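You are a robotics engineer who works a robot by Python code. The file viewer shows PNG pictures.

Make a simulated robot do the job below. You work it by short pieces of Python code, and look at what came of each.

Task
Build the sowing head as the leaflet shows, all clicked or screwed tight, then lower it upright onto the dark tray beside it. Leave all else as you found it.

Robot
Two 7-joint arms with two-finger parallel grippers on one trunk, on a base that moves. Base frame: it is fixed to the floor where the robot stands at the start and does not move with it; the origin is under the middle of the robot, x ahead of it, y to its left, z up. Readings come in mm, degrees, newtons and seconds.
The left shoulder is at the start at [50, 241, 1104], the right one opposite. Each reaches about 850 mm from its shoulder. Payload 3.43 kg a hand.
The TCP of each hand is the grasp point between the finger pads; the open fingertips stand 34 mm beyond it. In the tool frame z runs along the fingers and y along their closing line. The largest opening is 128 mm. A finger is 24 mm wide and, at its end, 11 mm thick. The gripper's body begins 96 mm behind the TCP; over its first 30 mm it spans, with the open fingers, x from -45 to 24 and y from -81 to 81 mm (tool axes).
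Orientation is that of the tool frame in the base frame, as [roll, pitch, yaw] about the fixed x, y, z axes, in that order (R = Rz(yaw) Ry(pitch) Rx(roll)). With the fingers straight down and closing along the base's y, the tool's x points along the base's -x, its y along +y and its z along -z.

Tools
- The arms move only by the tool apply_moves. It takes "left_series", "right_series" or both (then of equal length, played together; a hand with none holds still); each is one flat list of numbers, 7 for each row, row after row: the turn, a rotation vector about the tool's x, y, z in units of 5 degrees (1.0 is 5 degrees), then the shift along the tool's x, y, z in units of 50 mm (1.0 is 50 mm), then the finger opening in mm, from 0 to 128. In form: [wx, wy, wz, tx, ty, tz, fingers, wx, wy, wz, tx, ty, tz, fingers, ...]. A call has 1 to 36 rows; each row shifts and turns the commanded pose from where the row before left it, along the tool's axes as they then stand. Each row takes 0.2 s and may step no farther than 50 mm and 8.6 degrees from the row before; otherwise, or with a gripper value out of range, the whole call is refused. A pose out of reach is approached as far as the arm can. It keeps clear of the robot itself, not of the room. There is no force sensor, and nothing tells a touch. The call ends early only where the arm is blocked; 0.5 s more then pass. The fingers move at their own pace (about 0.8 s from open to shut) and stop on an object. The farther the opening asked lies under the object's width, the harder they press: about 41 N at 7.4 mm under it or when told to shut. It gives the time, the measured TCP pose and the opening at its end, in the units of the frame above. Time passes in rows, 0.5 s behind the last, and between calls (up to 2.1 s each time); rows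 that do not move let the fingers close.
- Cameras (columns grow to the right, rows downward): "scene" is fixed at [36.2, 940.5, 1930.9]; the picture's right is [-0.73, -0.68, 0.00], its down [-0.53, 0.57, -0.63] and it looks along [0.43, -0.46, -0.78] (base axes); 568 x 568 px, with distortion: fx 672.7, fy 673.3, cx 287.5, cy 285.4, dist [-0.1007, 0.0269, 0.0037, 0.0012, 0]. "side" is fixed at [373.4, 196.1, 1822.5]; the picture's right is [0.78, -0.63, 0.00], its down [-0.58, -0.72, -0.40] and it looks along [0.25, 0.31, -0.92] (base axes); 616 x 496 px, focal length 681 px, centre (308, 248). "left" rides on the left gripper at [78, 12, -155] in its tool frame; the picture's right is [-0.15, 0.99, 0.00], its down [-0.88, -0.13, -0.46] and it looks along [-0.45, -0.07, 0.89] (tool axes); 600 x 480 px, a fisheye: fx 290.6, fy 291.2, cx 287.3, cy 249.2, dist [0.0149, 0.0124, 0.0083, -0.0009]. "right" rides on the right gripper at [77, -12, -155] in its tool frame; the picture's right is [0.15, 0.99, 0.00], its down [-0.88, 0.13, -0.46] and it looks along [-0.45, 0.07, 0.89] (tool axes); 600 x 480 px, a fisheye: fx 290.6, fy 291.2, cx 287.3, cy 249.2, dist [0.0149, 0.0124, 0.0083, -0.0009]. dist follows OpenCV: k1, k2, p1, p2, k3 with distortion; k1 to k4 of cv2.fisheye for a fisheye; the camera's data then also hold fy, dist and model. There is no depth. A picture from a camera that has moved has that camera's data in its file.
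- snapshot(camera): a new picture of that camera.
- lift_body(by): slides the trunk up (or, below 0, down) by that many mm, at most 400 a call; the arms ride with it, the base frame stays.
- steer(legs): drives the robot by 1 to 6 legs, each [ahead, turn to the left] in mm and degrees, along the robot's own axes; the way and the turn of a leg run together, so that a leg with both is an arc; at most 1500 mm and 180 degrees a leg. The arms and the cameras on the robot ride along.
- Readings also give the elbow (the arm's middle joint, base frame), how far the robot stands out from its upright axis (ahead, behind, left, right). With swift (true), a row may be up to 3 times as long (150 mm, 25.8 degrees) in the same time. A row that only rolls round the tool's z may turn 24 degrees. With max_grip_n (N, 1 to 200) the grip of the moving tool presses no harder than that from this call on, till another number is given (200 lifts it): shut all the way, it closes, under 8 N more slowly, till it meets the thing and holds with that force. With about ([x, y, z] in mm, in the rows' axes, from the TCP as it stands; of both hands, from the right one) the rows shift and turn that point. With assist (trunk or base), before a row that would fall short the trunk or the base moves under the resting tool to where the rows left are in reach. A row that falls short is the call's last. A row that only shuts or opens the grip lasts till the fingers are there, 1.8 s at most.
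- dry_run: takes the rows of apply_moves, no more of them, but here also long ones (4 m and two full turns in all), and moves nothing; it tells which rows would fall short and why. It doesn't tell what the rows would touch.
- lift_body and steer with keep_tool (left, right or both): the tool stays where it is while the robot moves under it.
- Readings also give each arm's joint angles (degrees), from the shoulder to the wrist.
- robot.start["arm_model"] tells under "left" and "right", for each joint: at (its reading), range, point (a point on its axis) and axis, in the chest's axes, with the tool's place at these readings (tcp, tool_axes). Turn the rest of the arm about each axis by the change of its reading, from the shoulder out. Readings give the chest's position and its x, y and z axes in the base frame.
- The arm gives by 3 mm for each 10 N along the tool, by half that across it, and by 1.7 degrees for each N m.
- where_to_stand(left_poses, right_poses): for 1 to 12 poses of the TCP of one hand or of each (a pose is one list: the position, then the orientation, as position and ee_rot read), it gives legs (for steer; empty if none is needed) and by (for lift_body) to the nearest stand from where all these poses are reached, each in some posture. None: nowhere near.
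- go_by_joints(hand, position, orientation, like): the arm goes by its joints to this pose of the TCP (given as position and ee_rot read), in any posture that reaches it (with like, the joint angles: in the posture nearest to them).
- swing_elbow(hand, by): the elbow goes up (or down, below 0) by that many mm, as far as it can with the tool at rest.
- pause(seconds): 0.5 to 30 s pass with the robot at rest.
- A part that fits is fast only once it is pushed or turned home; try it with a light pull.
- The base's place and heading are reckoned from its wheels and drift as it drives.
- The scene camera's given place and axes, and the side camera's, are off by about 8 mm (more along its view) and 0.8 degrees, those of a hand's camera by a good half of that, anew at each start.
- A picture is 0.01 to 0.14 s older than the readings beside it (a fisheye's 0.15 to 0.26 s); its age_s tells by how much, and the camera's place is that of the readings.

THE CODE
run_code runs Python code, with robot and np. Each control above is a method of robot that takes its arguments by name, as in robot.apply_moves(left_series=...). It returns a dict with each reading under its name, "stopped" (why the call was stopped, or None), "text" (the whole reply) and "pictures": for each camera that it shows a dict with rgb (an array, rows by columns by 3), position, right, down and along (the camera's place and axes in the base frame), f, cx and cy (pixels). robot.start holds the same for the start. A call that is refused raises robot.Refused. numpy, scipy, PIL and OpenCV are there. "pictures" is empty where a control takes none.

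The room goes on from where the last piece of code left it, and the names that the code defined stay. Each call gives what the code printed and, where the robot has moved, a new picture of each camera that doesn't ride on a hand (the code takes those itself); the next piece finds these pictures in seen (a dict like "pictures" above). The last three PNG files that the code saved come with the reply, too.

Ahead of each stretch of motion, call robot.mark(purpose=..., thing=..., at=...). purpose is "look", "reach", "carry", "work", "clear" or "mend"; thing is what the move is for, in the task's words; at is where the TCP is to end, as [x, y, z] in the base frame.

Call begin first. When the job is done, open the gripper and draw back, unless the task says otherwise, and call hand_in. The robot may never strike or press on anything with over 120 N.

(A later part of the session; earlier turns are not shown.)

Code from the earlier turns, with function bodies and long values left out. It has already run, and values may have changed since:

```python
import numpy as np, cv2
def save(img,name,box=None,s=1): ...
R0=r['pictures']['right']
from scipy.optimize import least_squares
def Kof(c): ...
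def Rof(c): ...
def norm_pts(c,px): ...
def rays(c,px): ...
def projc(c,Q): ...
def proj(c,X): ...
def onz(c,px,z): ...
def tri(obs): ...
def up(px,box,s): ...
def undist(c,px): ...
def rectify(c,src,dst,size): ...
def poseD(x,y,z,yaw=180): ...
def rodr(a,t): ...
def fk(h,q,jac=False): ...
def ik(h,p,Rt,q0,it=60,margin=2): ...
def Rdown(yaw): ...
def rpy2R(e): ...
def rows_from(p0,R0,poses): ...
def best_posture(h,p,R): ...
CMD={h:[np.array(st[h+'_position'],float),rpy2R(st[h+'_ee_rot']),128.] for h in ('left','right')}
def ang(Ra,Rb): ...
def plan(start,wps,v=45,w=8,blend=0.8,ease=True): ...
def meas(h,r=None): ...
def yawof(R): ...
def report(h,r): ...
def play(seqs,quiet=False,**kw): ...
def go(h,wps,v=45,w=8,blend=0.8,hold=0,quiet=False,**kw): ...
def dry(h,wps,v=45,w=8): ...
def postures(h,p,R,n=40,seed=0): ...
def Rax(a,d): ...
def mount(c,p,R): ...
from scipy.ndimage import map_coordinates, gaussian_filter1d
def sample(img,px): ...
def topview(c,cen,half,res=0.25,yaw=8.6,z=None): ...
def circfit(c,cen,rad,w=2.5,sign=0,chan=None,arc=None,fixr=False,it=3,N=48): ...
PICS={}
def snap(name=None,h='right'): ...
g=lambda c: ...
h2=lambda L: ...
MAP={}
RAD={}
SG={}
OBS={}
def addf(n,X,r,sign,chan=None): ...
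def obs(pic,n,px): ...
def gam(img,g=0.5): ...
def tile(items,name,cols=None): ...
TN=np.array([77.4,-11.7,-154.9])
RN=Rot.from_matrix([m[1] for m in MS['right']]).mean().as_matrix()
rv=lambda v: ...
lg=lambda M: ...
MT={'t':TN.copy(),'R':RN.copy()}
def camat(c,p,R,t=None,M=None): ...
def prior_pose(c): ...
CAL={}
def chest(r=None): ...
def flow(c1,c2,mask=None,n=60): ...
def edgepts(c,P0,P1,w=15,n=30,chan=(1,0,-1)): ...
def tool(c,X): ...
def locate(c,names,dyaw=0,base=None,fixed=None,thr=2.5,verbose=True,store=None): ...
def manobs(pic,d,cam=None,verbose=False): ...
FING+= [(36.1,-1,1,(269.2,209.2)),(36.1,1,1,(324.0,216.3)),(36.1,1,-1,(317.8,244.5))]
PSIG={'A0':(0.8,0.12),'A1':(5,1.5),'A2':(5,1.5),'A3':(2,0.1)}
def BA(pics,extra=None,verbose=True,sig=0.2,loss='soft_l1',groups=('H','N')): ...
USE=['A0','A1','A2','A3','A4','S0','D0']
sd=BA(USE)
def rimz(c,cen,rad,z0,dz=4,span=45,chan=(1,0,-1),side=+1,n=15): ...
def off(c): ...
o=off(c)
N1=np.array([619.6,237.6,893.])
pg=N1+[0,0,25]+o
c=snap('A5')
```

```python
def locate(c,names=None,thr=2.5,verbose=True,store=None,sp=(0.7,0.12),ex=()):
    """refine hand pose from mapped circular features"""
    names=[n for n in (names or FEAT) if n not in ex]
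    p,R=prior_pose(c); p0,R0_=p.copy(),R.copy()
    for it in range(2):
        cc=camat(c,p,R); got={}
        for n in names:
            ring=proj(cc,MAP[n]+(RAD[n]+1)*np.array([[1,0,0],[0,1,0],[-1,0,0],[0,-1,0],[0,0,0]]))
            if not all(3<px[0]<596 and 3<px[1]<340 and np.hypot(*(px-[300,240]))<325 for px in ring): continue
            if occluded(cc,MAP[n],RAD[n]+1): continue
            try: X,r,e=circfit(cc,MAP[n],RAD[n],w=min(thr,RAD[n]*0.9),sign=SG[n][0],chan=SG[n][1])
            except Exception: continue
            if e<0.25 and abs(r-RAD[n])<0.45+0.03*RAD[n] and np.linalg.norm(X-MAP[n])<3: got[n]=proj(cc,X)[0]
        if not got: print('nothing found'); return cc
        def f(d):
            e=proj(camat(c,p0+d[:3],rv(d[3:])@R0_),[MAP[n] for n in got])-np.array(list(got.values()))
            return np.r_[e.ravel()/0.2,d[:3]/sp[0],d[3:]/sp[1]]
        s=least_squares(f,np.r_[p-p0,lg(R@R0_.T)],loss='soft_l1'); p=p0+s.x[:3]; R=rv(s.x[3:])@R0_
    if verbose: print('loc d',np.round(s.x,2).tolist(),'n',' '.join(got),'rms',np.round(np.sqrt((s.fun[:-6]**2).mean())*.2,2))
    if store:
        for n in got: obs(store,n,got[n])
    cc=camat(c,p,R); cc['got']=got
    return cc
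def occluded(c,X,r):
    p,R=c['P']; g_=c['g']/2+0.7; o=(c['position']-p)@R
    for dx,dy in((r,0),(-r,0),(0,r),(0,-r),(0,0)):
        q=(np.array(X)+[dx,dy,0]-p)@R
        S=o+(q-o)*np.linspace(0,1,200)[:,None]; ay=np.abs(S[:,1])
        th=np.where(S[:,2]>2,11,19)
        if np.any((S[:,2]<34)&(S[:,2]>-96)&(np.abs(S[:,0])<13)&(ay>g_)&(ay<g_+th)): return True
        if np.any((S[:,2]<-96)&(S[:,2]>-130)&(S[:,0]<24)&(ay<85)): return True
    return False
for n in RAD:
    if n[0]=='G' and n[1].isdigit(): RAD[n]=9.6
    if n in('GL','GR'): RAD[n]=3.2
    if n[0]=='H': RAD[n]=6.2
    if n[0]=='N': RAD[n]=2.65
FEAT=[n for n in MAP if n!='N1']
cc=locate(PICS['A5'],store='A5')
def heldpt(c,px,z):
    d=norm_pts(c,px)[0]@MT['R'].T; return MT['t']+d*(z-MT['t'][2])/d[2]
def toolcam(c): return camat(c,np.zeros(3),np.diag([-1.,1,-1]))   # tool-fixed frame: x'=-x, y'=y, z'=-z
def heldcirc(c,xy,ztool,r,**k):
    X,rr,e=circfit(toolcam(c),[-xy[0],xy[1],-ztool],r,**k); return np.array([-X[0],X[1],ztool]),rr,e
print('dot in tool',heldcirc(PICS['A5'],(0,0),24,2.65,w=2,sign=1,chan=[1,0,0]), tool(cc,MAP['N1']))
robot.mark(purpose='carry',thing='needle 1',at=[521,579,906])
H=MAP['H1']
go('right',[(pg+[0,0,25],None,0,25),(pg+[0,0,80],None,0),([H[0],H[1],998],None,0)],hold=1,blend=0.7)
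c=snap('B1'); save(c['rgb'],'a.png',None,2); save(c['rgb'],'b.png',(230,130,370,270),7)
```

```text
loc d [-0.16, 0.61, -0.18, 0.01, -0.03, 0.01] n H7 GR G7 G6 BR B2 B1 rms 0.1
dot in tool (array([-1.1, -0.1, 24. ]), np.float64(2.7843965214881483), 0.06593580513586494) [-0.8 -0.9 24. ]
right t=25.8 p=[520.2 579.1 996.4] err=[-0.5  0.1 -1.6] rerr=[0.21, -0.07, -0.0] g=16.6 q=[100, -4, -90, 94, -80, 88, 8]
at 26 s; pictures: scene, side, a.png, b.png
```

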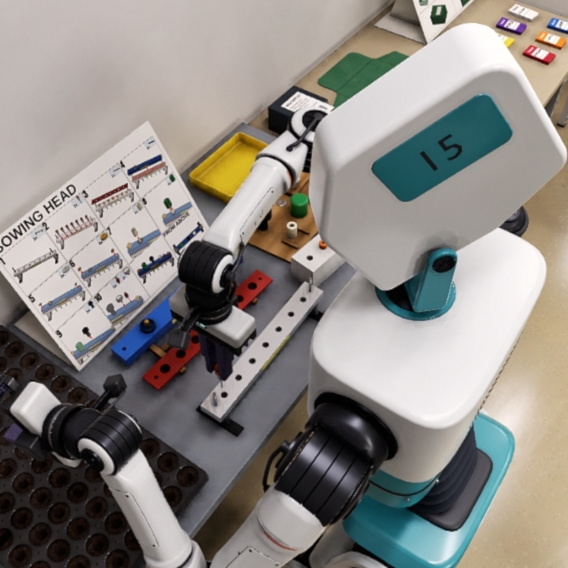

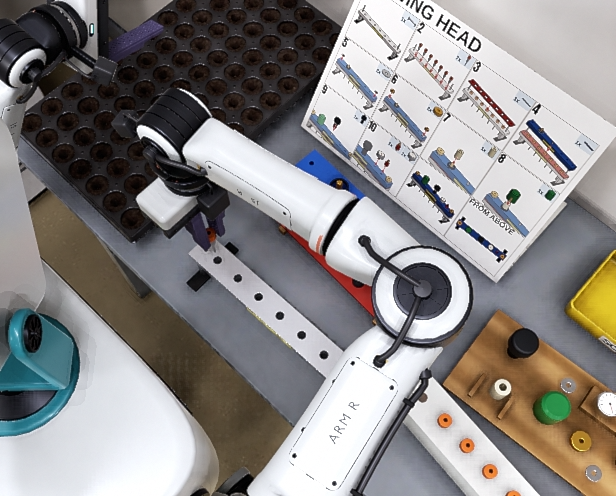

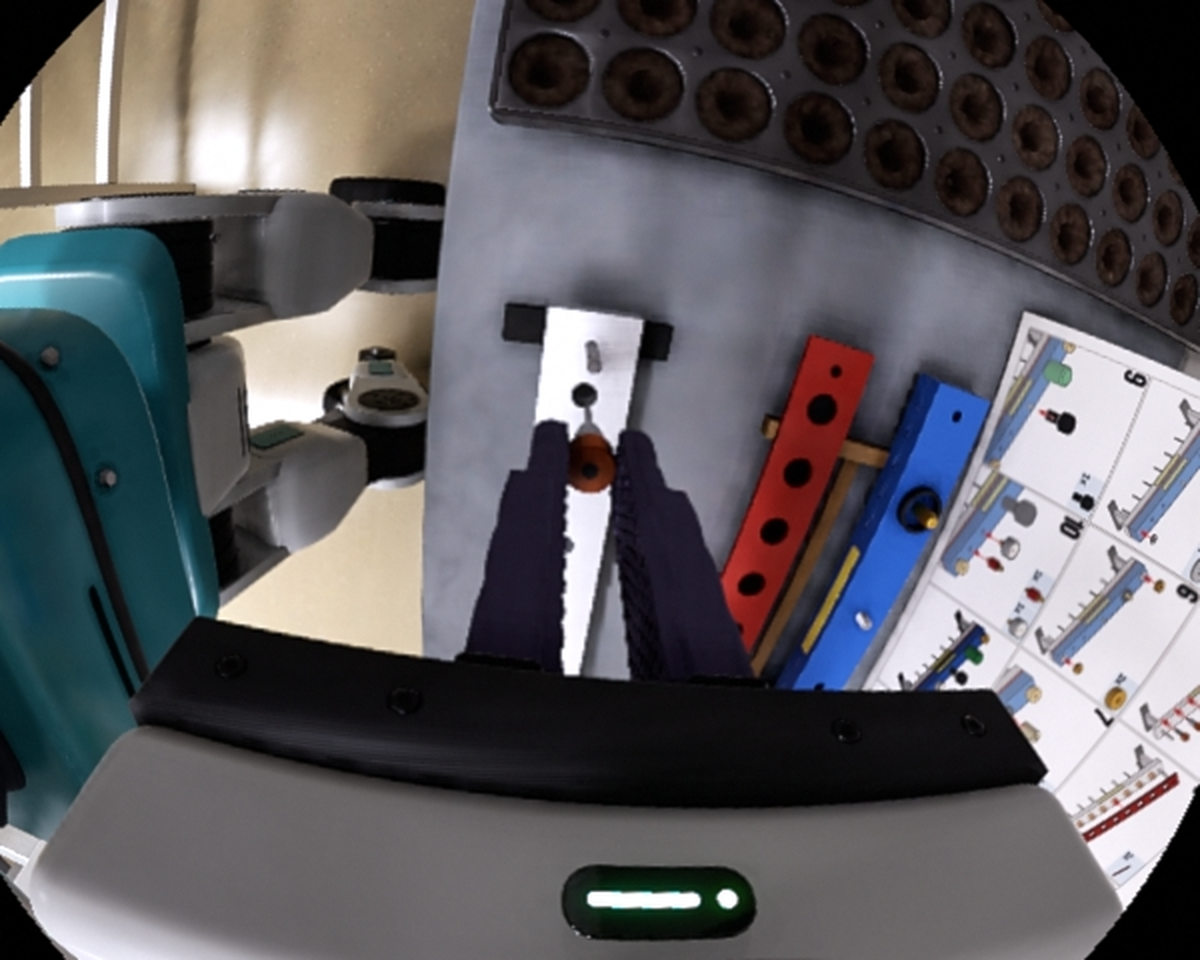

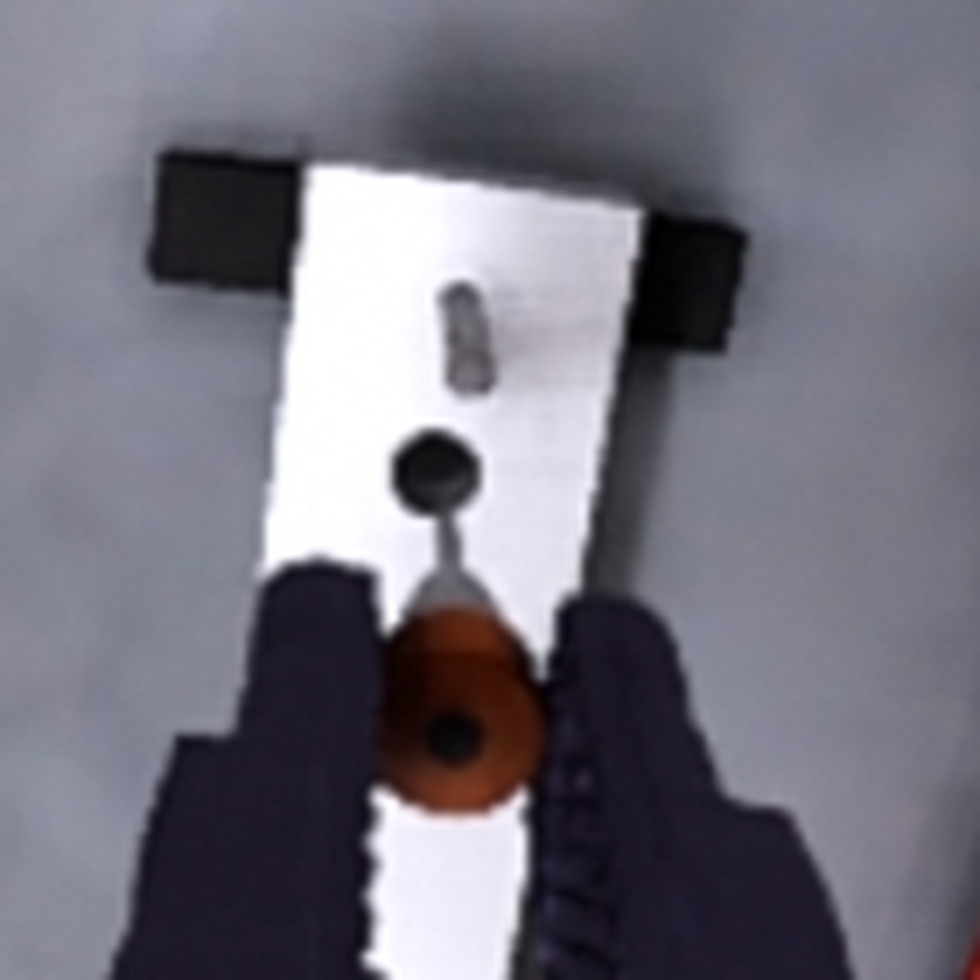

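```python
cc=locate(PICS['B1'],store='B1',ex=['H2','H3','H4','H5','H6','H7'])
USE+=['A5','B1']; sd=BA(USE)
for n in ('H1','H7','N2','G1','BL'): print(n,MAP[n],sd[n])
c=CAL['B1']; print('hole in tool',tool(c,MAP['H1']),'off',off(c))
hd=heldcirc(c,(0,0),24,2.65,w=2,sign=1,chan=[1,0,0]); print(hd)
def ontool_y(px,y=0):
    d=norm_pts(R0,px)[0]@MT['R'].T; return MT['t']+d*(y-MT['t'][1])/d[1]
def ontool_x(px,x=0):
    d=norm_pts(R0,px)[0]@MT['R'].T; return MT['t']+d*(x-MT['t'][0])/d[0]
for q in [(443,515),(447,550),(451,575),(454,606)]: print(q,ontool_x(up(q,(230,130),7),hd[0][0]))
print(locate(PICS['A5'])['P'][0])
```

```text
loc d [-0.17, 2.51, -0.5, 0.07, -0.01, -0.12] n H1 GL G1 G2 BL rms 0.13
cost 40.1 mount [-0.03, -4.32, 1.51, 0.02, -0.22, 0.54, 0.06, -0.12, 0.88] sd [0.53, 0.45, 1.14, 0.1, 0.11, 0.1, 0.17, 0.68, 0.23]
A0 [0.59, -1.07, 0.04, -0.02, -0.05, -0.11] rms 0.11
A1 [0.42, -0.63, -0.17, 0.11, -0.25, -0.13] rms 0.09
A2 [0.42, 3.75, 0.67, 0.27, 0.23, 1.08] rms 0.07
A3 [0.1, -1.13, 2.1, -0.0, 0.03, 0.07] rms 0.05
A4 [-0.03, -0.27, 0.05, -0.01, -0.0, 0.04] rms 0.05
S0 [7.79, -6.28, -1.41, 0.14, 0.39, -0.52] rms 0.11
D0 [5.78, -4.64, -7.71, 0.14, -0.35, 0.01] rms 0.08
A5 [-0.11, 0.28, 0.11, 0.01, -0.02, 0.01] rms 0.07
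B1 [-0.08, 0.36, -0.26, 0.02, 0.01, -0.03] rms 0.07
H1 [520.6 577.5 881.9] [0.5 0.5 1.3]
H7 [559.1 325.9 881.9] [0.3 0.5 1.3]
N2 [619.8 195.9 896. ] [0.4 0.6 1.3]
G1 [662.2 600.3 838.8] [0.6 0.6 1.5]
BL [742.4 630.4 858.7] [0.7 0.6 1.5]
hole in tool [ -2.4  -0.3 115.3] off [ 0.3 -0.5  0.7]
(array([-1.2, -0.1, 24. ]), np.float64(2.8000550478302064), 0.06944615472445559)
(443, 515) [-1.2  0.1 93.2]
(447, 550) [-1.2  0.3 79.6]
(451, 575) [-1.2  0.6 70.7]
(454, 606) [-1.2  0.7 60.5]
loc d [-0.13, 0.28, 0.07, 0.02, -0.03, 0.01] n H7 GR G7 G6 BR B2 B1 rms 0.06
[620.3 237.9 918.2]
at 26 s; pictures: none, as the robot has not moved
```

```python
def aim(c,target,held,z):
    """commanded TCP so that held (tool xyz) lies on the vertical through target, TCP height z"""
    p,R=c['P']; q=np.array(target)-R@np.array(held); q[2]=z; return q+off(c)
held=np.array([-0.5,0,34])
pa=aim(c,MAP['H1'],held,933); print(pa)
go('right',[([pa[0],pa[1],985],None,0,20),(pa,None,0,25)],hold=1)
c=snap('B2'); save(c['rgb'],'b.png',(230,130,370,270),7)
cc=locate(c,store='B2',ex=['H1','H2','H3','H4','H5','H6','H7']); print(tool(cc,MAP['H1']))
```

```text
[520.8 577.3 933.7]
right t=26.9 p=[520.7 577.7 931.9] err=[-0.1  0.4 -1.8] rerr=[0.11, -0.08, -0.0] g=16.6 q=[95, -4, -97, 95, -86, 82, 9] 
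loc d [-0.36, -0.91, 1.5, -0.0, -0.13, -0.13] n GL G1 G2 G3 G4 BL rms 0.15
[-0.1  0.1 52.1]
at 27 s; pictures: scene, side, b.png
```

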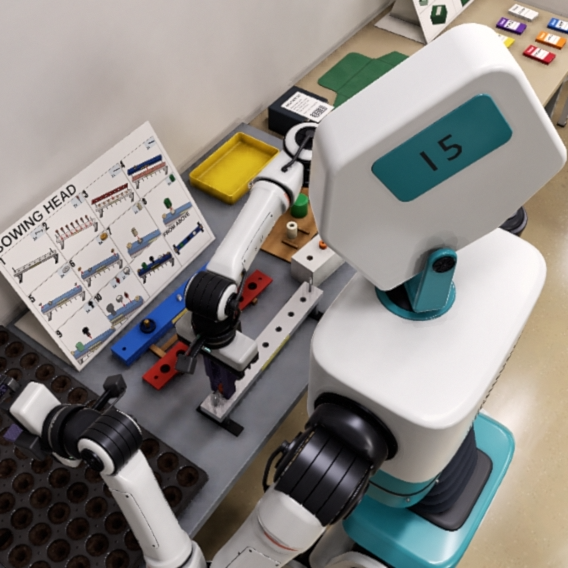

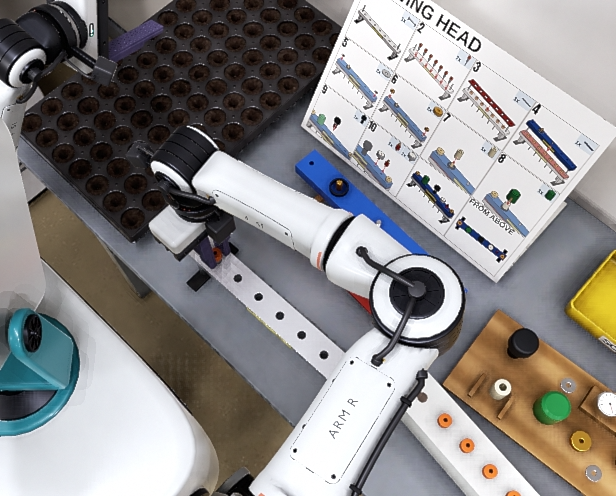

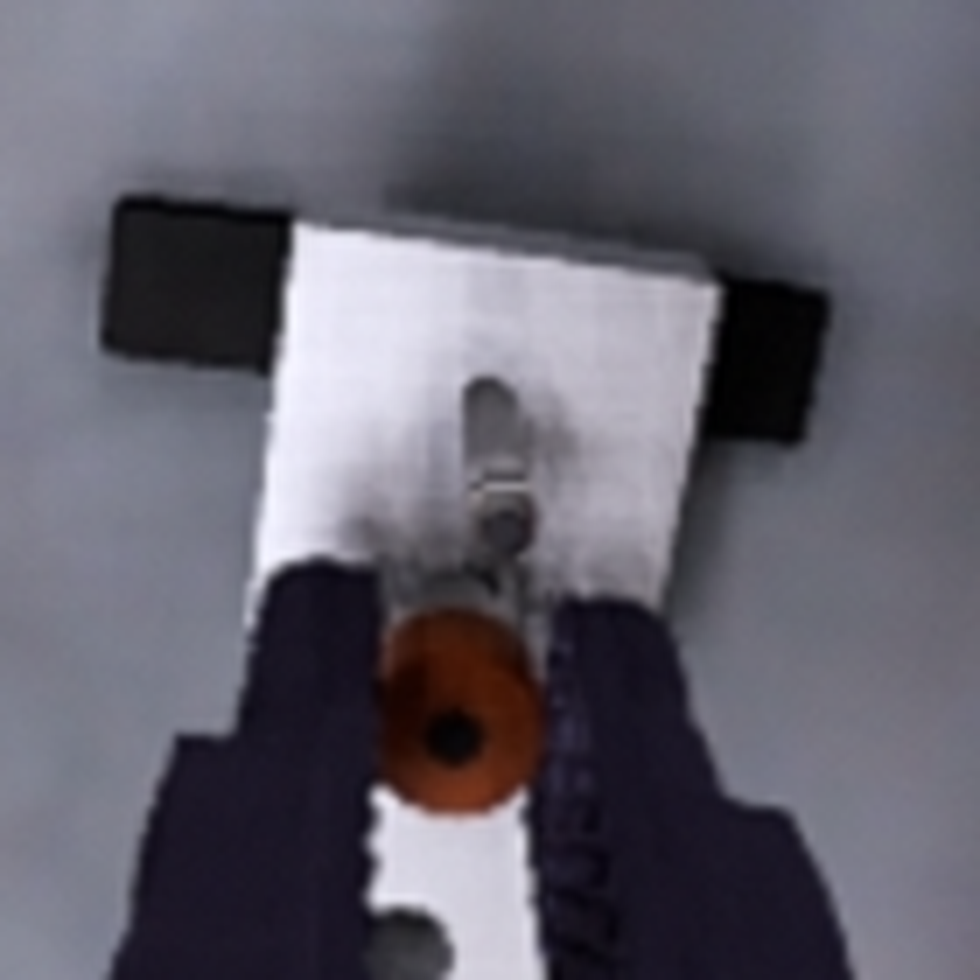

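```python
robot.mark(purpose='work',thing='needle 1',at=[521,577,914])
EXH=['H1','H2','H3','H4','H5','H6','H7']
go('right',[([pa[0],pa[1],916],None,0,8)],hold=1)
c=snap('B3'); cc=locate(c,ex=EXH); print(tool(cc,MAP['H1']),heldcirc(c,(0,0),22.2,2.65,w=2,sign=1,chan=[1,0,0]))
save(c['rgb'],'b.png',(230,130,370,270),7)
```

```text
right t=28.0 p=[520.  577.8 915.9] err=[-0.8  0.5 -0.1] rerr=[-0.0, 0.0, 0.0] g=16.6 q=[93, -5, -98, 95, -87, 81, 9] 
loc d [0.3, -0.41, 0.64, 0.09, -0.2, -0.13] n GL G1 G2 G3 G4 BL rms 0.14
[ 0.1 -0.3 35.2] (array([-0.4, -0.2, 22.2]), np.float64(2.76631835447086), 0.061964083677784165)
at 28 s; pictures: scene, side, b.png
```

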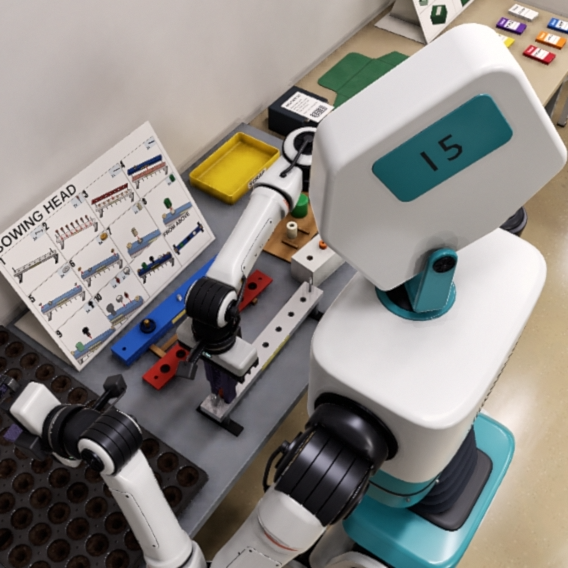

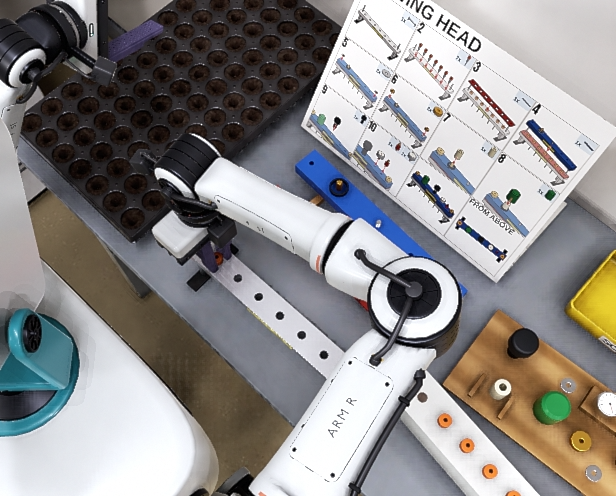

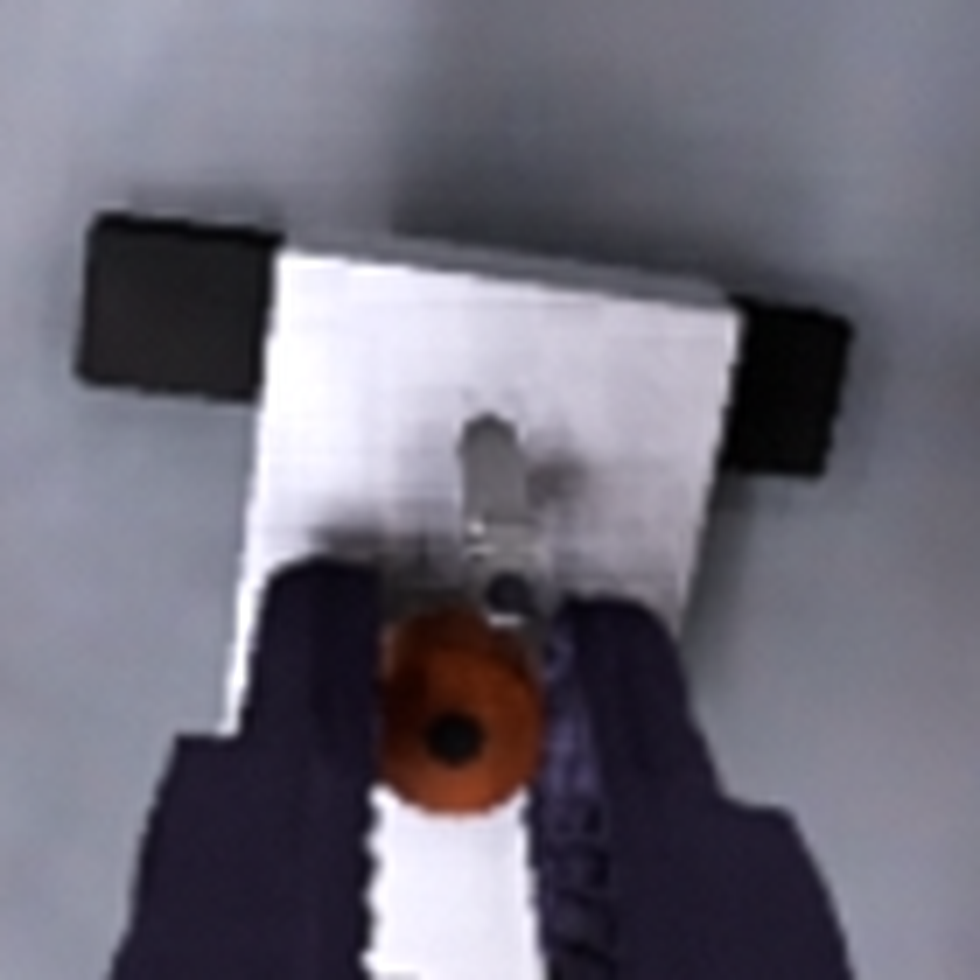

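```python
go('right',[([pa[0],pa[1],908],None,0,4)],hold=1)
c=snap('B4'); cc=locate(c,ex=EXH,sp=(1,.3)); print(tool(cc,MAP['H1']),heldcirc(c,(0,0),22.2,2.65,w=2,sign=1,chan=[1,0,0]))
tile([(PICS['B3']['rgb'],(230,130,370,270),5),(c['rgb'],(230,130,370,270),5)],'b.png')
```

```text
right t=28.9 p=[520.1 577.8 915.9] err=[-0.7  0.5  7.9] rerr=[0.11, -0.08, -0.0] g=16.6 q=[93, -5, -98, 95, -88, 81, 9] 
loc d [0.09, -0.26, -0.51, 0.2, -0.04, -0.18] n GL G1 G2 G3 BL rms 0.11
[-0.5 -0.2 33.8] (array([-0.4, -0.2, 22.2]), np.float64(2.744539695976474), 0.07181668681681197)
at 29 s; pictures: scene, side, b.png
```

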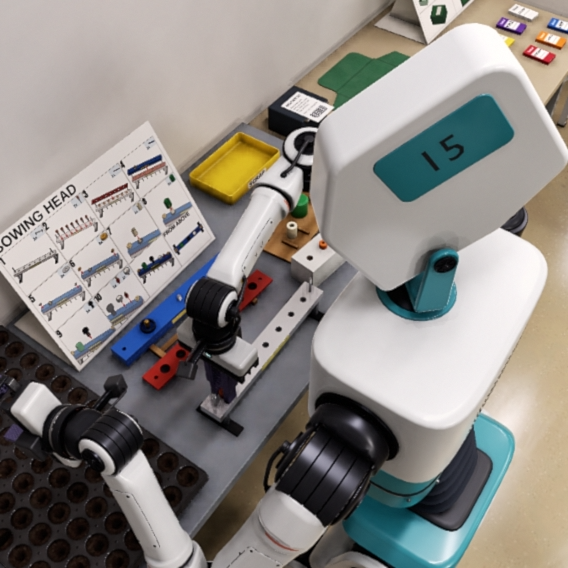

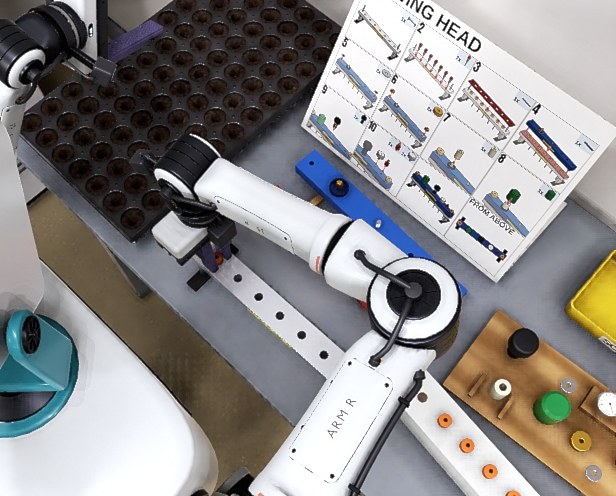

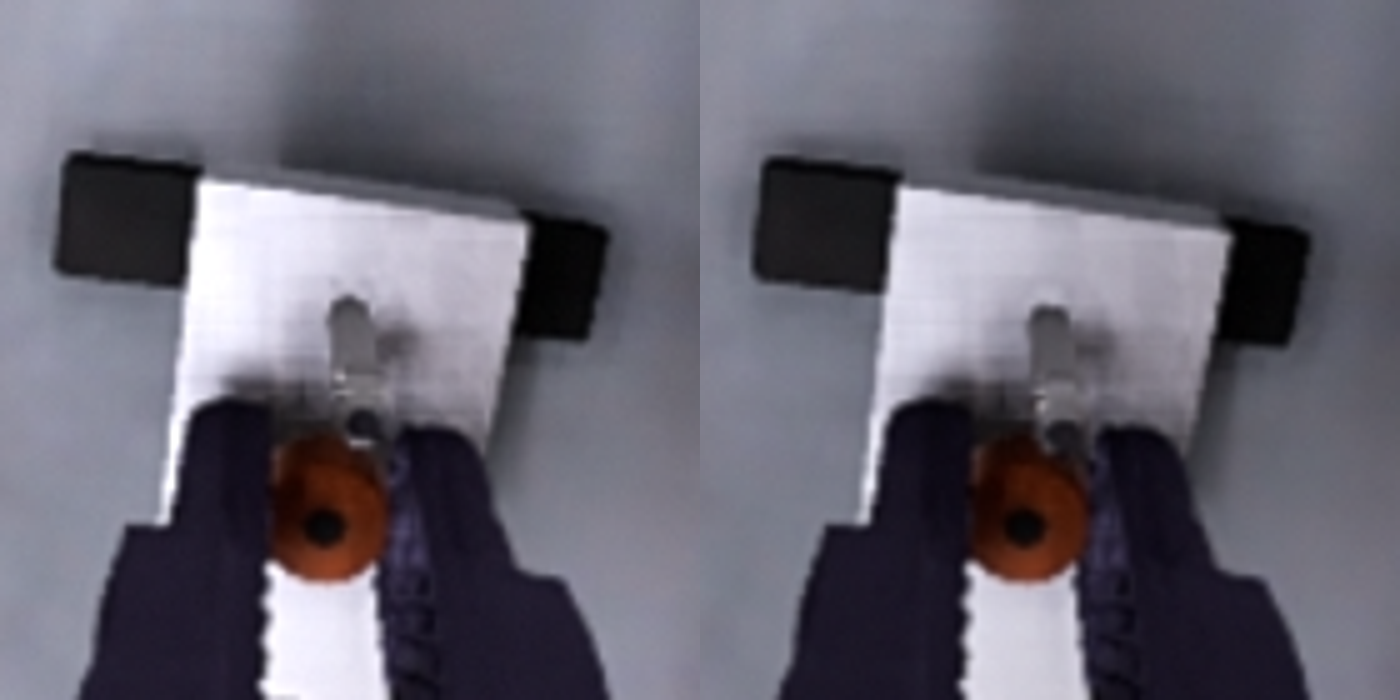

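```python
go('right',[([pa[0],pa[1],921.5],None,0,6)],hold=1)
c=snap('B5'); cc=locate(c,ex=EXH,sp=(1,.3)); print(tool(cc,MAP['H1']),heldcirc(c,(0,0),22.2,2.65,w=2,sign=1,chan=[1,0,0]))
tile([(PICS['B4']['rgb'],(230,130,370,290),5),(c['rgb'],(230,130,370,290),5)],'b.png')
def track(c1,c2,pts,win=15):
    g1=cv2.cvtColor(c1['rgb'],cv2.COLOR_RGB2GRAY); g2=cv2.cvtColor(c2['rgb'],cv2.COLOR_RGB2GRAY)
    p=np.array(pts,np.float32).reshape(-1,1,2); q,s,e=cv2.calcOpticalFlowPyrLK(g1,g2,p,None,winSize=(win,win),maxLevel=1)
    return np.round((q-p)[:,0].astype(float),2)
print(track(PICS['B4'],c,[(270,167),(336,176),(300,192),(243,162),(351,176)]).tolist())
print('free would give',np.round(proj(cc,onz(locate(PICS['B4'],ex=EXH,sp=(1,.3),verbose=False),[(270,167),(336,176),(300,192)],881.9))-[(270,167),(336,176),(300,192)],2).tolist())
```

```text
right t=30.0 p=[520.9 578.1 920.3] err=[ 0.1  0.8 -1.2] rerr=[0.11, -0.08, -0.0] g=16.6 q=[94, -5, -98, 95, -87, 81, 9] 
loc d [0.14, -0.67, -0.65, 0.15, -0.08, -0.25] n GL G1 G2 G3 G4 BL rms 0.17
[-0.3 -0.6 37.6] (array([-0.4, -0.2, 22.2]), np.float64(2.765764137987912), 0.07244586276519782)
[[-0.06, -1.71], [-1.1, -1.78], [-0.68, -2.14], [0.2, -0.98], [-1.24, -1.16]]
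free would give [[-0.31, -1.38], [-1.43, -1.62], [-0.79, -1.84]]
at 30 s; pictures: scene, side, b.png
```

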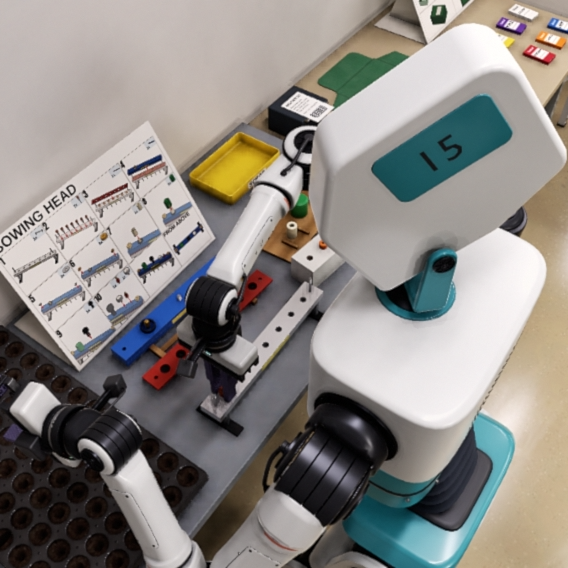

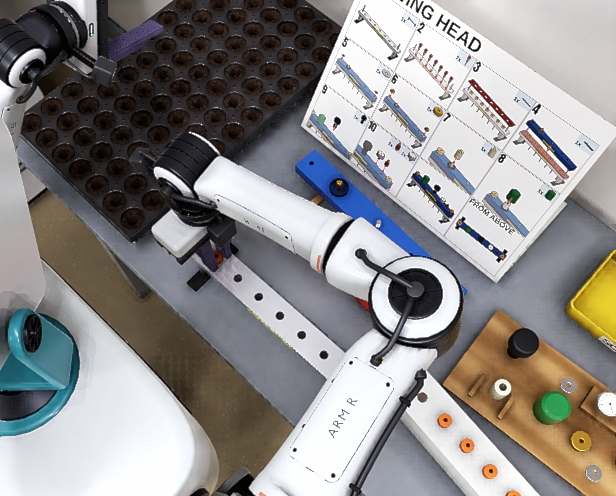

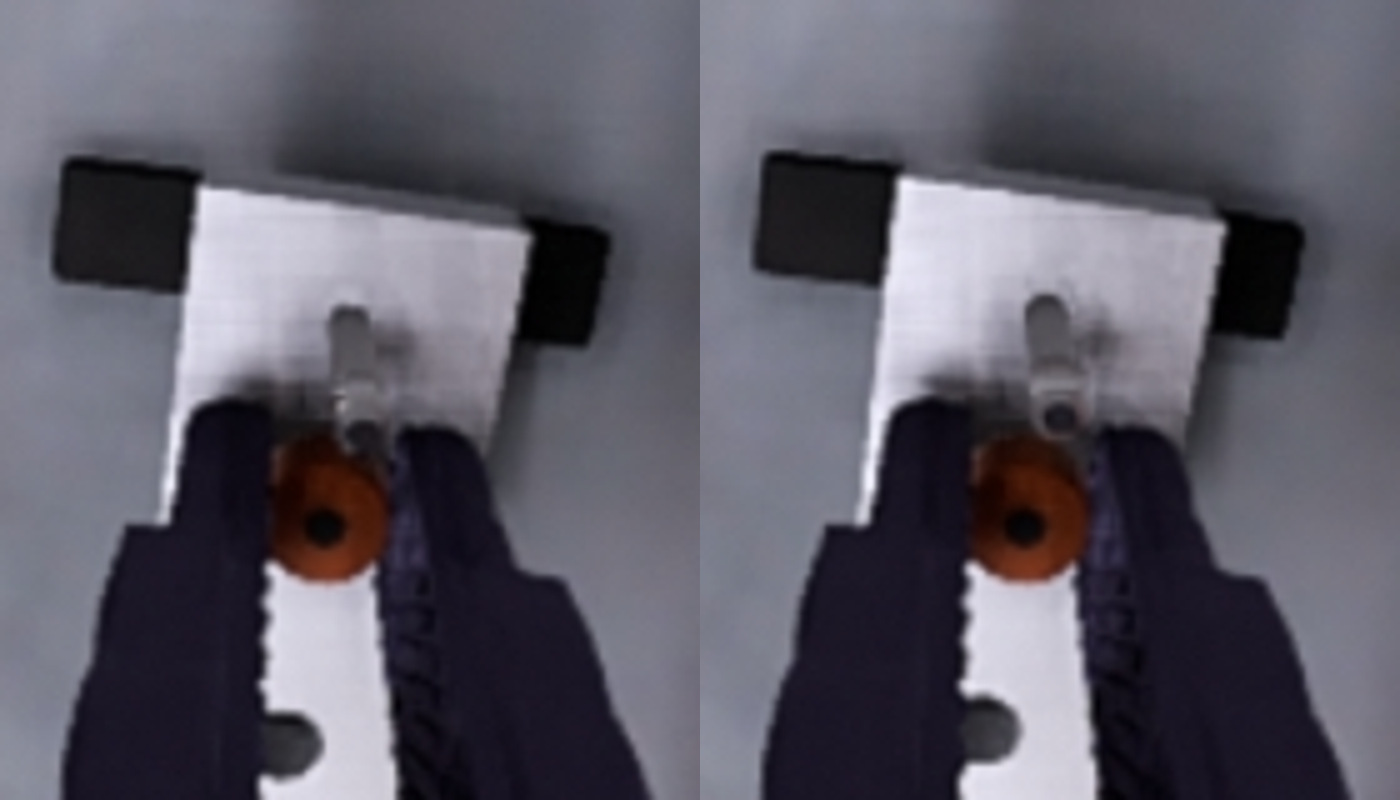

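```python
robot.mark(purpose='mend',thing='needle 1',at=[521,577,921])
R_=CMD['right'][1]
play({'right':[([pa[0],pa[1],918],R_,0),([pa[0],pa[1],918],R_,24),([pa[0],pa[1],922],R_,24),([pa[0],pa[1],922],R_,24)]})
c=snap('B6'); cc=locate(c,ex=EXH,sp=(1,.3))
def dotz(cc,X,r=2.7,z0=895):
    Y,rr,e=circfit(cc,[X[0],X[1],z0],r,w=2,sign=1,chan=[1,0,0]); o=cc['position']; d=Y-o
    t=(np.array(X[:2])-o[:2])@d[:2]/(d[:2]@d[:2]); return o+t*d,round(rr,2),round(e,2)
print(tool(cc,MAP['H1']),dotz(cc,MAP['H1']))
D1=robot.snapshot(camera='side')['pictures']['side']; S1=robot.snapshot(camera='scene')['pictures']['scene']
tile([(c['rgb'],(230,150,370,290),5),(D1['rgb'],(180,225,250,295),10)],'b.png')
```

```text
right t=31.5 p=[521.6 577.9 921.2] err=[ 0.8  0.6 -0.8] rerr=[0.11, -0.08, -0.0] g=24.6 q=[94, -5, -98, 95, -87, 81, 9] 
loc d [0.14, -0.21, -0.6, 0.19, -0.09, -0.12] n GL G1 G2 G3 BL rms 0.09
[-0.3 -1.2 38.8] (array([520.6, 577.5, 894.5]), np.float64(2.76), 0.07)
at 32 s; pictures: scene, side, b.png
```

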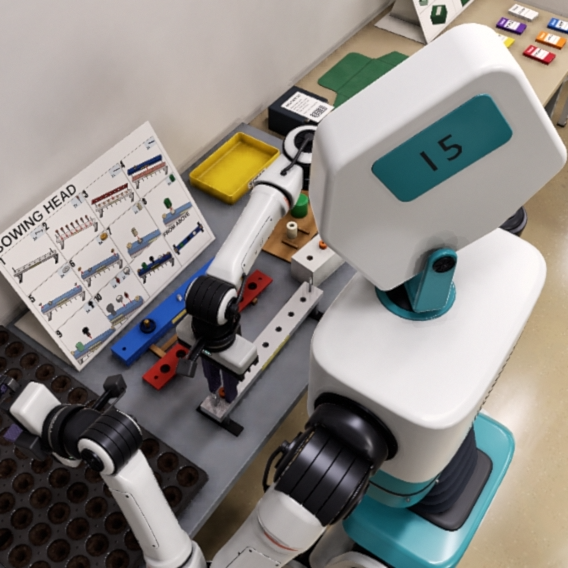

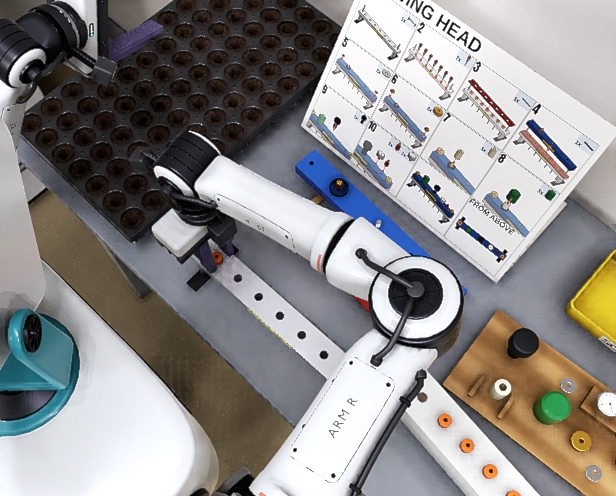

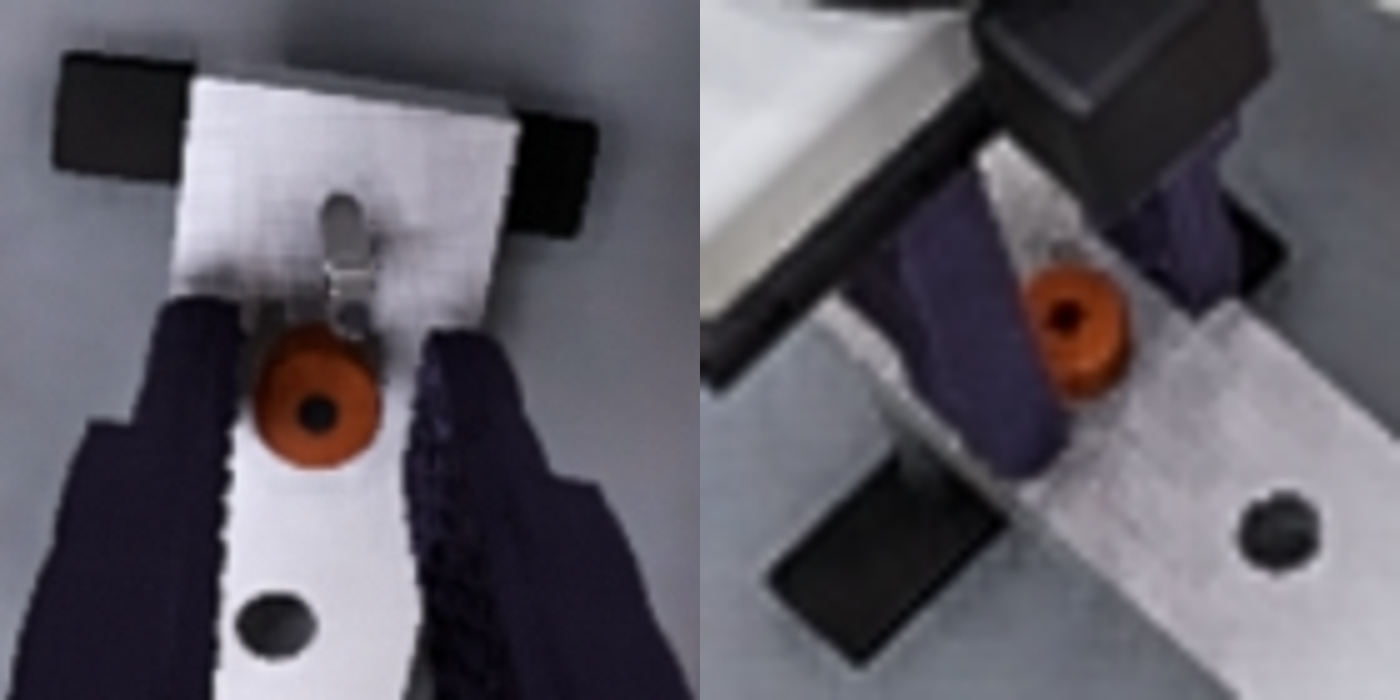

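```python
robot.mark(purpose='work',thing='needle 1',at=[521,577,918])
pb=np.array([pa[0]-0.5,pa[1],922.])
play({'right':[(pb,R_,20),(pb,R_,0),(pb,R_,0)]})
c1=snap('B7'); cc1=locate(c1,ex=EXH,sp=(1,.3)); print(tool(cc1,MAP['H1']),heldcirc(c1,(0,0),26,2.65,w=2,sign=1,chan=[1,0,0]))
go('right',[([pb[0],pb[1],910],None,0,5)],hold=1)
c2=snap('B8'); cc2=locate(c2,ex=EXH,sp=(1,.3)); print(tool(cc2,MAP['H1']),heldcirc(c2,(0,0),26,2.65,w=2,sign=1,chan=[1,0,0]))
BARPX=[(269,166),(334,174),(299,190),(285,275)]
print(track(c1,c2,BARPX).tolist())
tile([(c1['rgb'],(230,130,370,290),5),(c2['rgb'],(230,130,370,290),5)],'b.png')
```

```text
right t=32.9 p=[521.1 578.  921.1] err=[ 0.8  0.7 -0.9] rerr=[0.11, -0.08, -0.0] g=16.1 q=[94, -5, -98, 95, -87, 81, 9] 
loc d [0.08, -0.2, -0.23, 0.11, -0.13, -0.14] n GL G1 G2 G3 G4 BL rms 0.14
[-0.5 -0.7 39.1] (array([-0.2, -0.2, 26. ]), np.float64(2.757890563382536), 0.09461991896137634)
right t=34.0 p=[521.2 577.  919.3] err=[ 0.9 -0.3  9.3] rerr=[0.3, 0.05, 0.1] g=16.1 q=[93, -5, -98, 95, -87, 81, 8] 
loc d [0.38, -0.11, -0.15, 0.15, -0.28, -0.21] n GL G1 G2 G3 G4 BL rms 0.11
[-0.3 -0.5 37.8] (array([-0.1, -0.2, 26. ]), np.float64(2.8235372161296017), 0.10095196611400725)
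[[0.78, 0.72], [0.98, 0.62], [0.77, 0.08], [0.87, 1.19]]
at 34 s; pictures: scene, side, b.png
```

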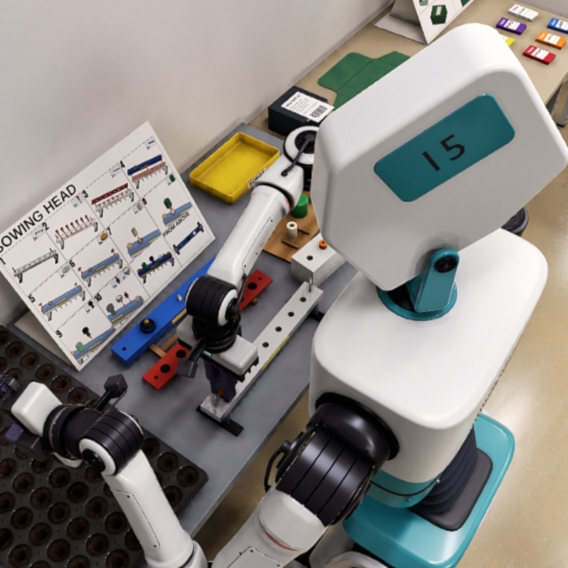

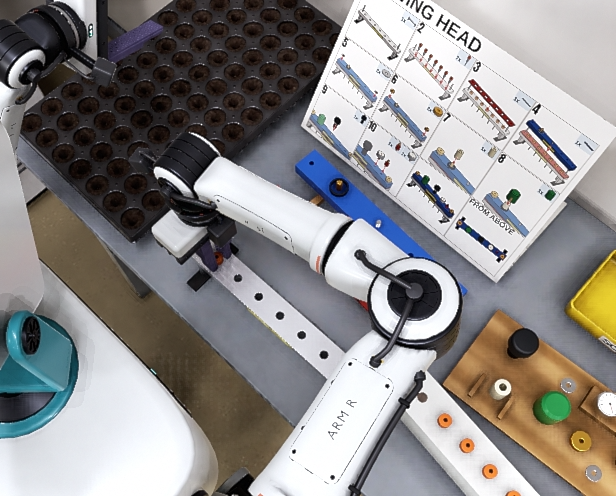

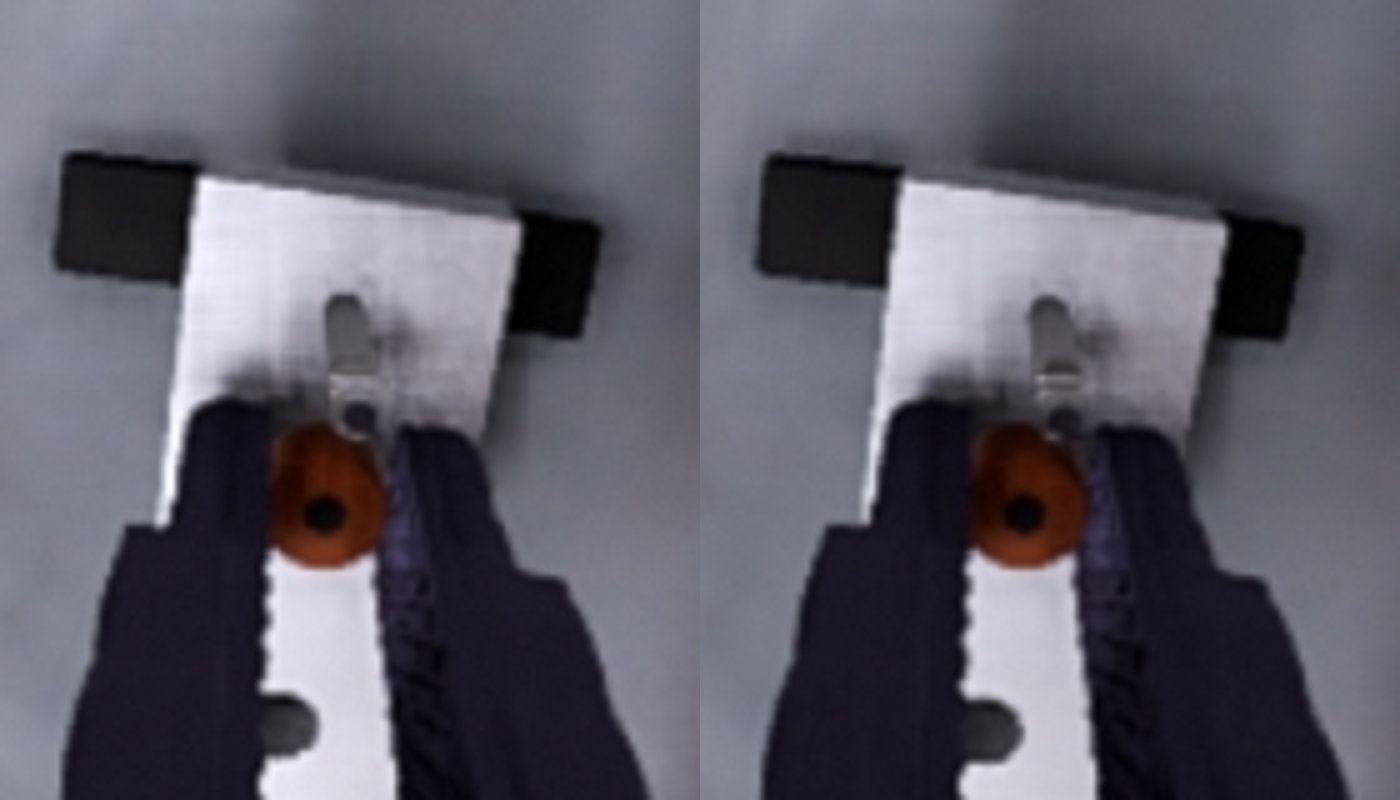

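```python
go('right',[([pb[0],pb[1],924.5],None,0,7)],hold=1)
c3=snap('B9'); cc3=locate(c3,ex=EXH,sp=(1,.3)); print(tool(cc3,MAP['H1']),heldcirc(c3,(0,0),26,2.65,w=2,sign=1,chan=[1,0,0]))
print(track(c2,c3,BARPX).tolist())
print('free would give',np.round(proj(cc3,onz(cc2,BARPX,881.9))-BARPX,2).tolist())
tile([(c2['rgb'],(230,130,370,290),5),(c3['rgb'],(230,130,370,290),5)],'b.png')
```

```text
right t=35.0 p=[521.6 577.3 922.3] err=[ 1.3 -0.  -2.2] rerr=[0.23, -0.17, -0.0] g=16.1 q=[94, -4, -98, 95, -87, 81, 9] 
loc d [-0.0, -0.07, -1.48, 0.1, 0.0, -0.15] n GL G1 G2 G3 G4 BL rms 0.14
[-0.4 -1.5 39.2] (array([-0.2, -0.2, 26. ]), np.float64(2.7815485731565492), 0.07318750753600245)
[[0.31, -0.18], [0.44, 0.16], [0.24, 0.34], [-0.45, -0.21]]
free would give [[-1.46, -0.44], [-1.82, -0.49], [-1.63, -0.59], [-1.37, -0.98]]
at 35 s; pictures: scene, side, b.png
```

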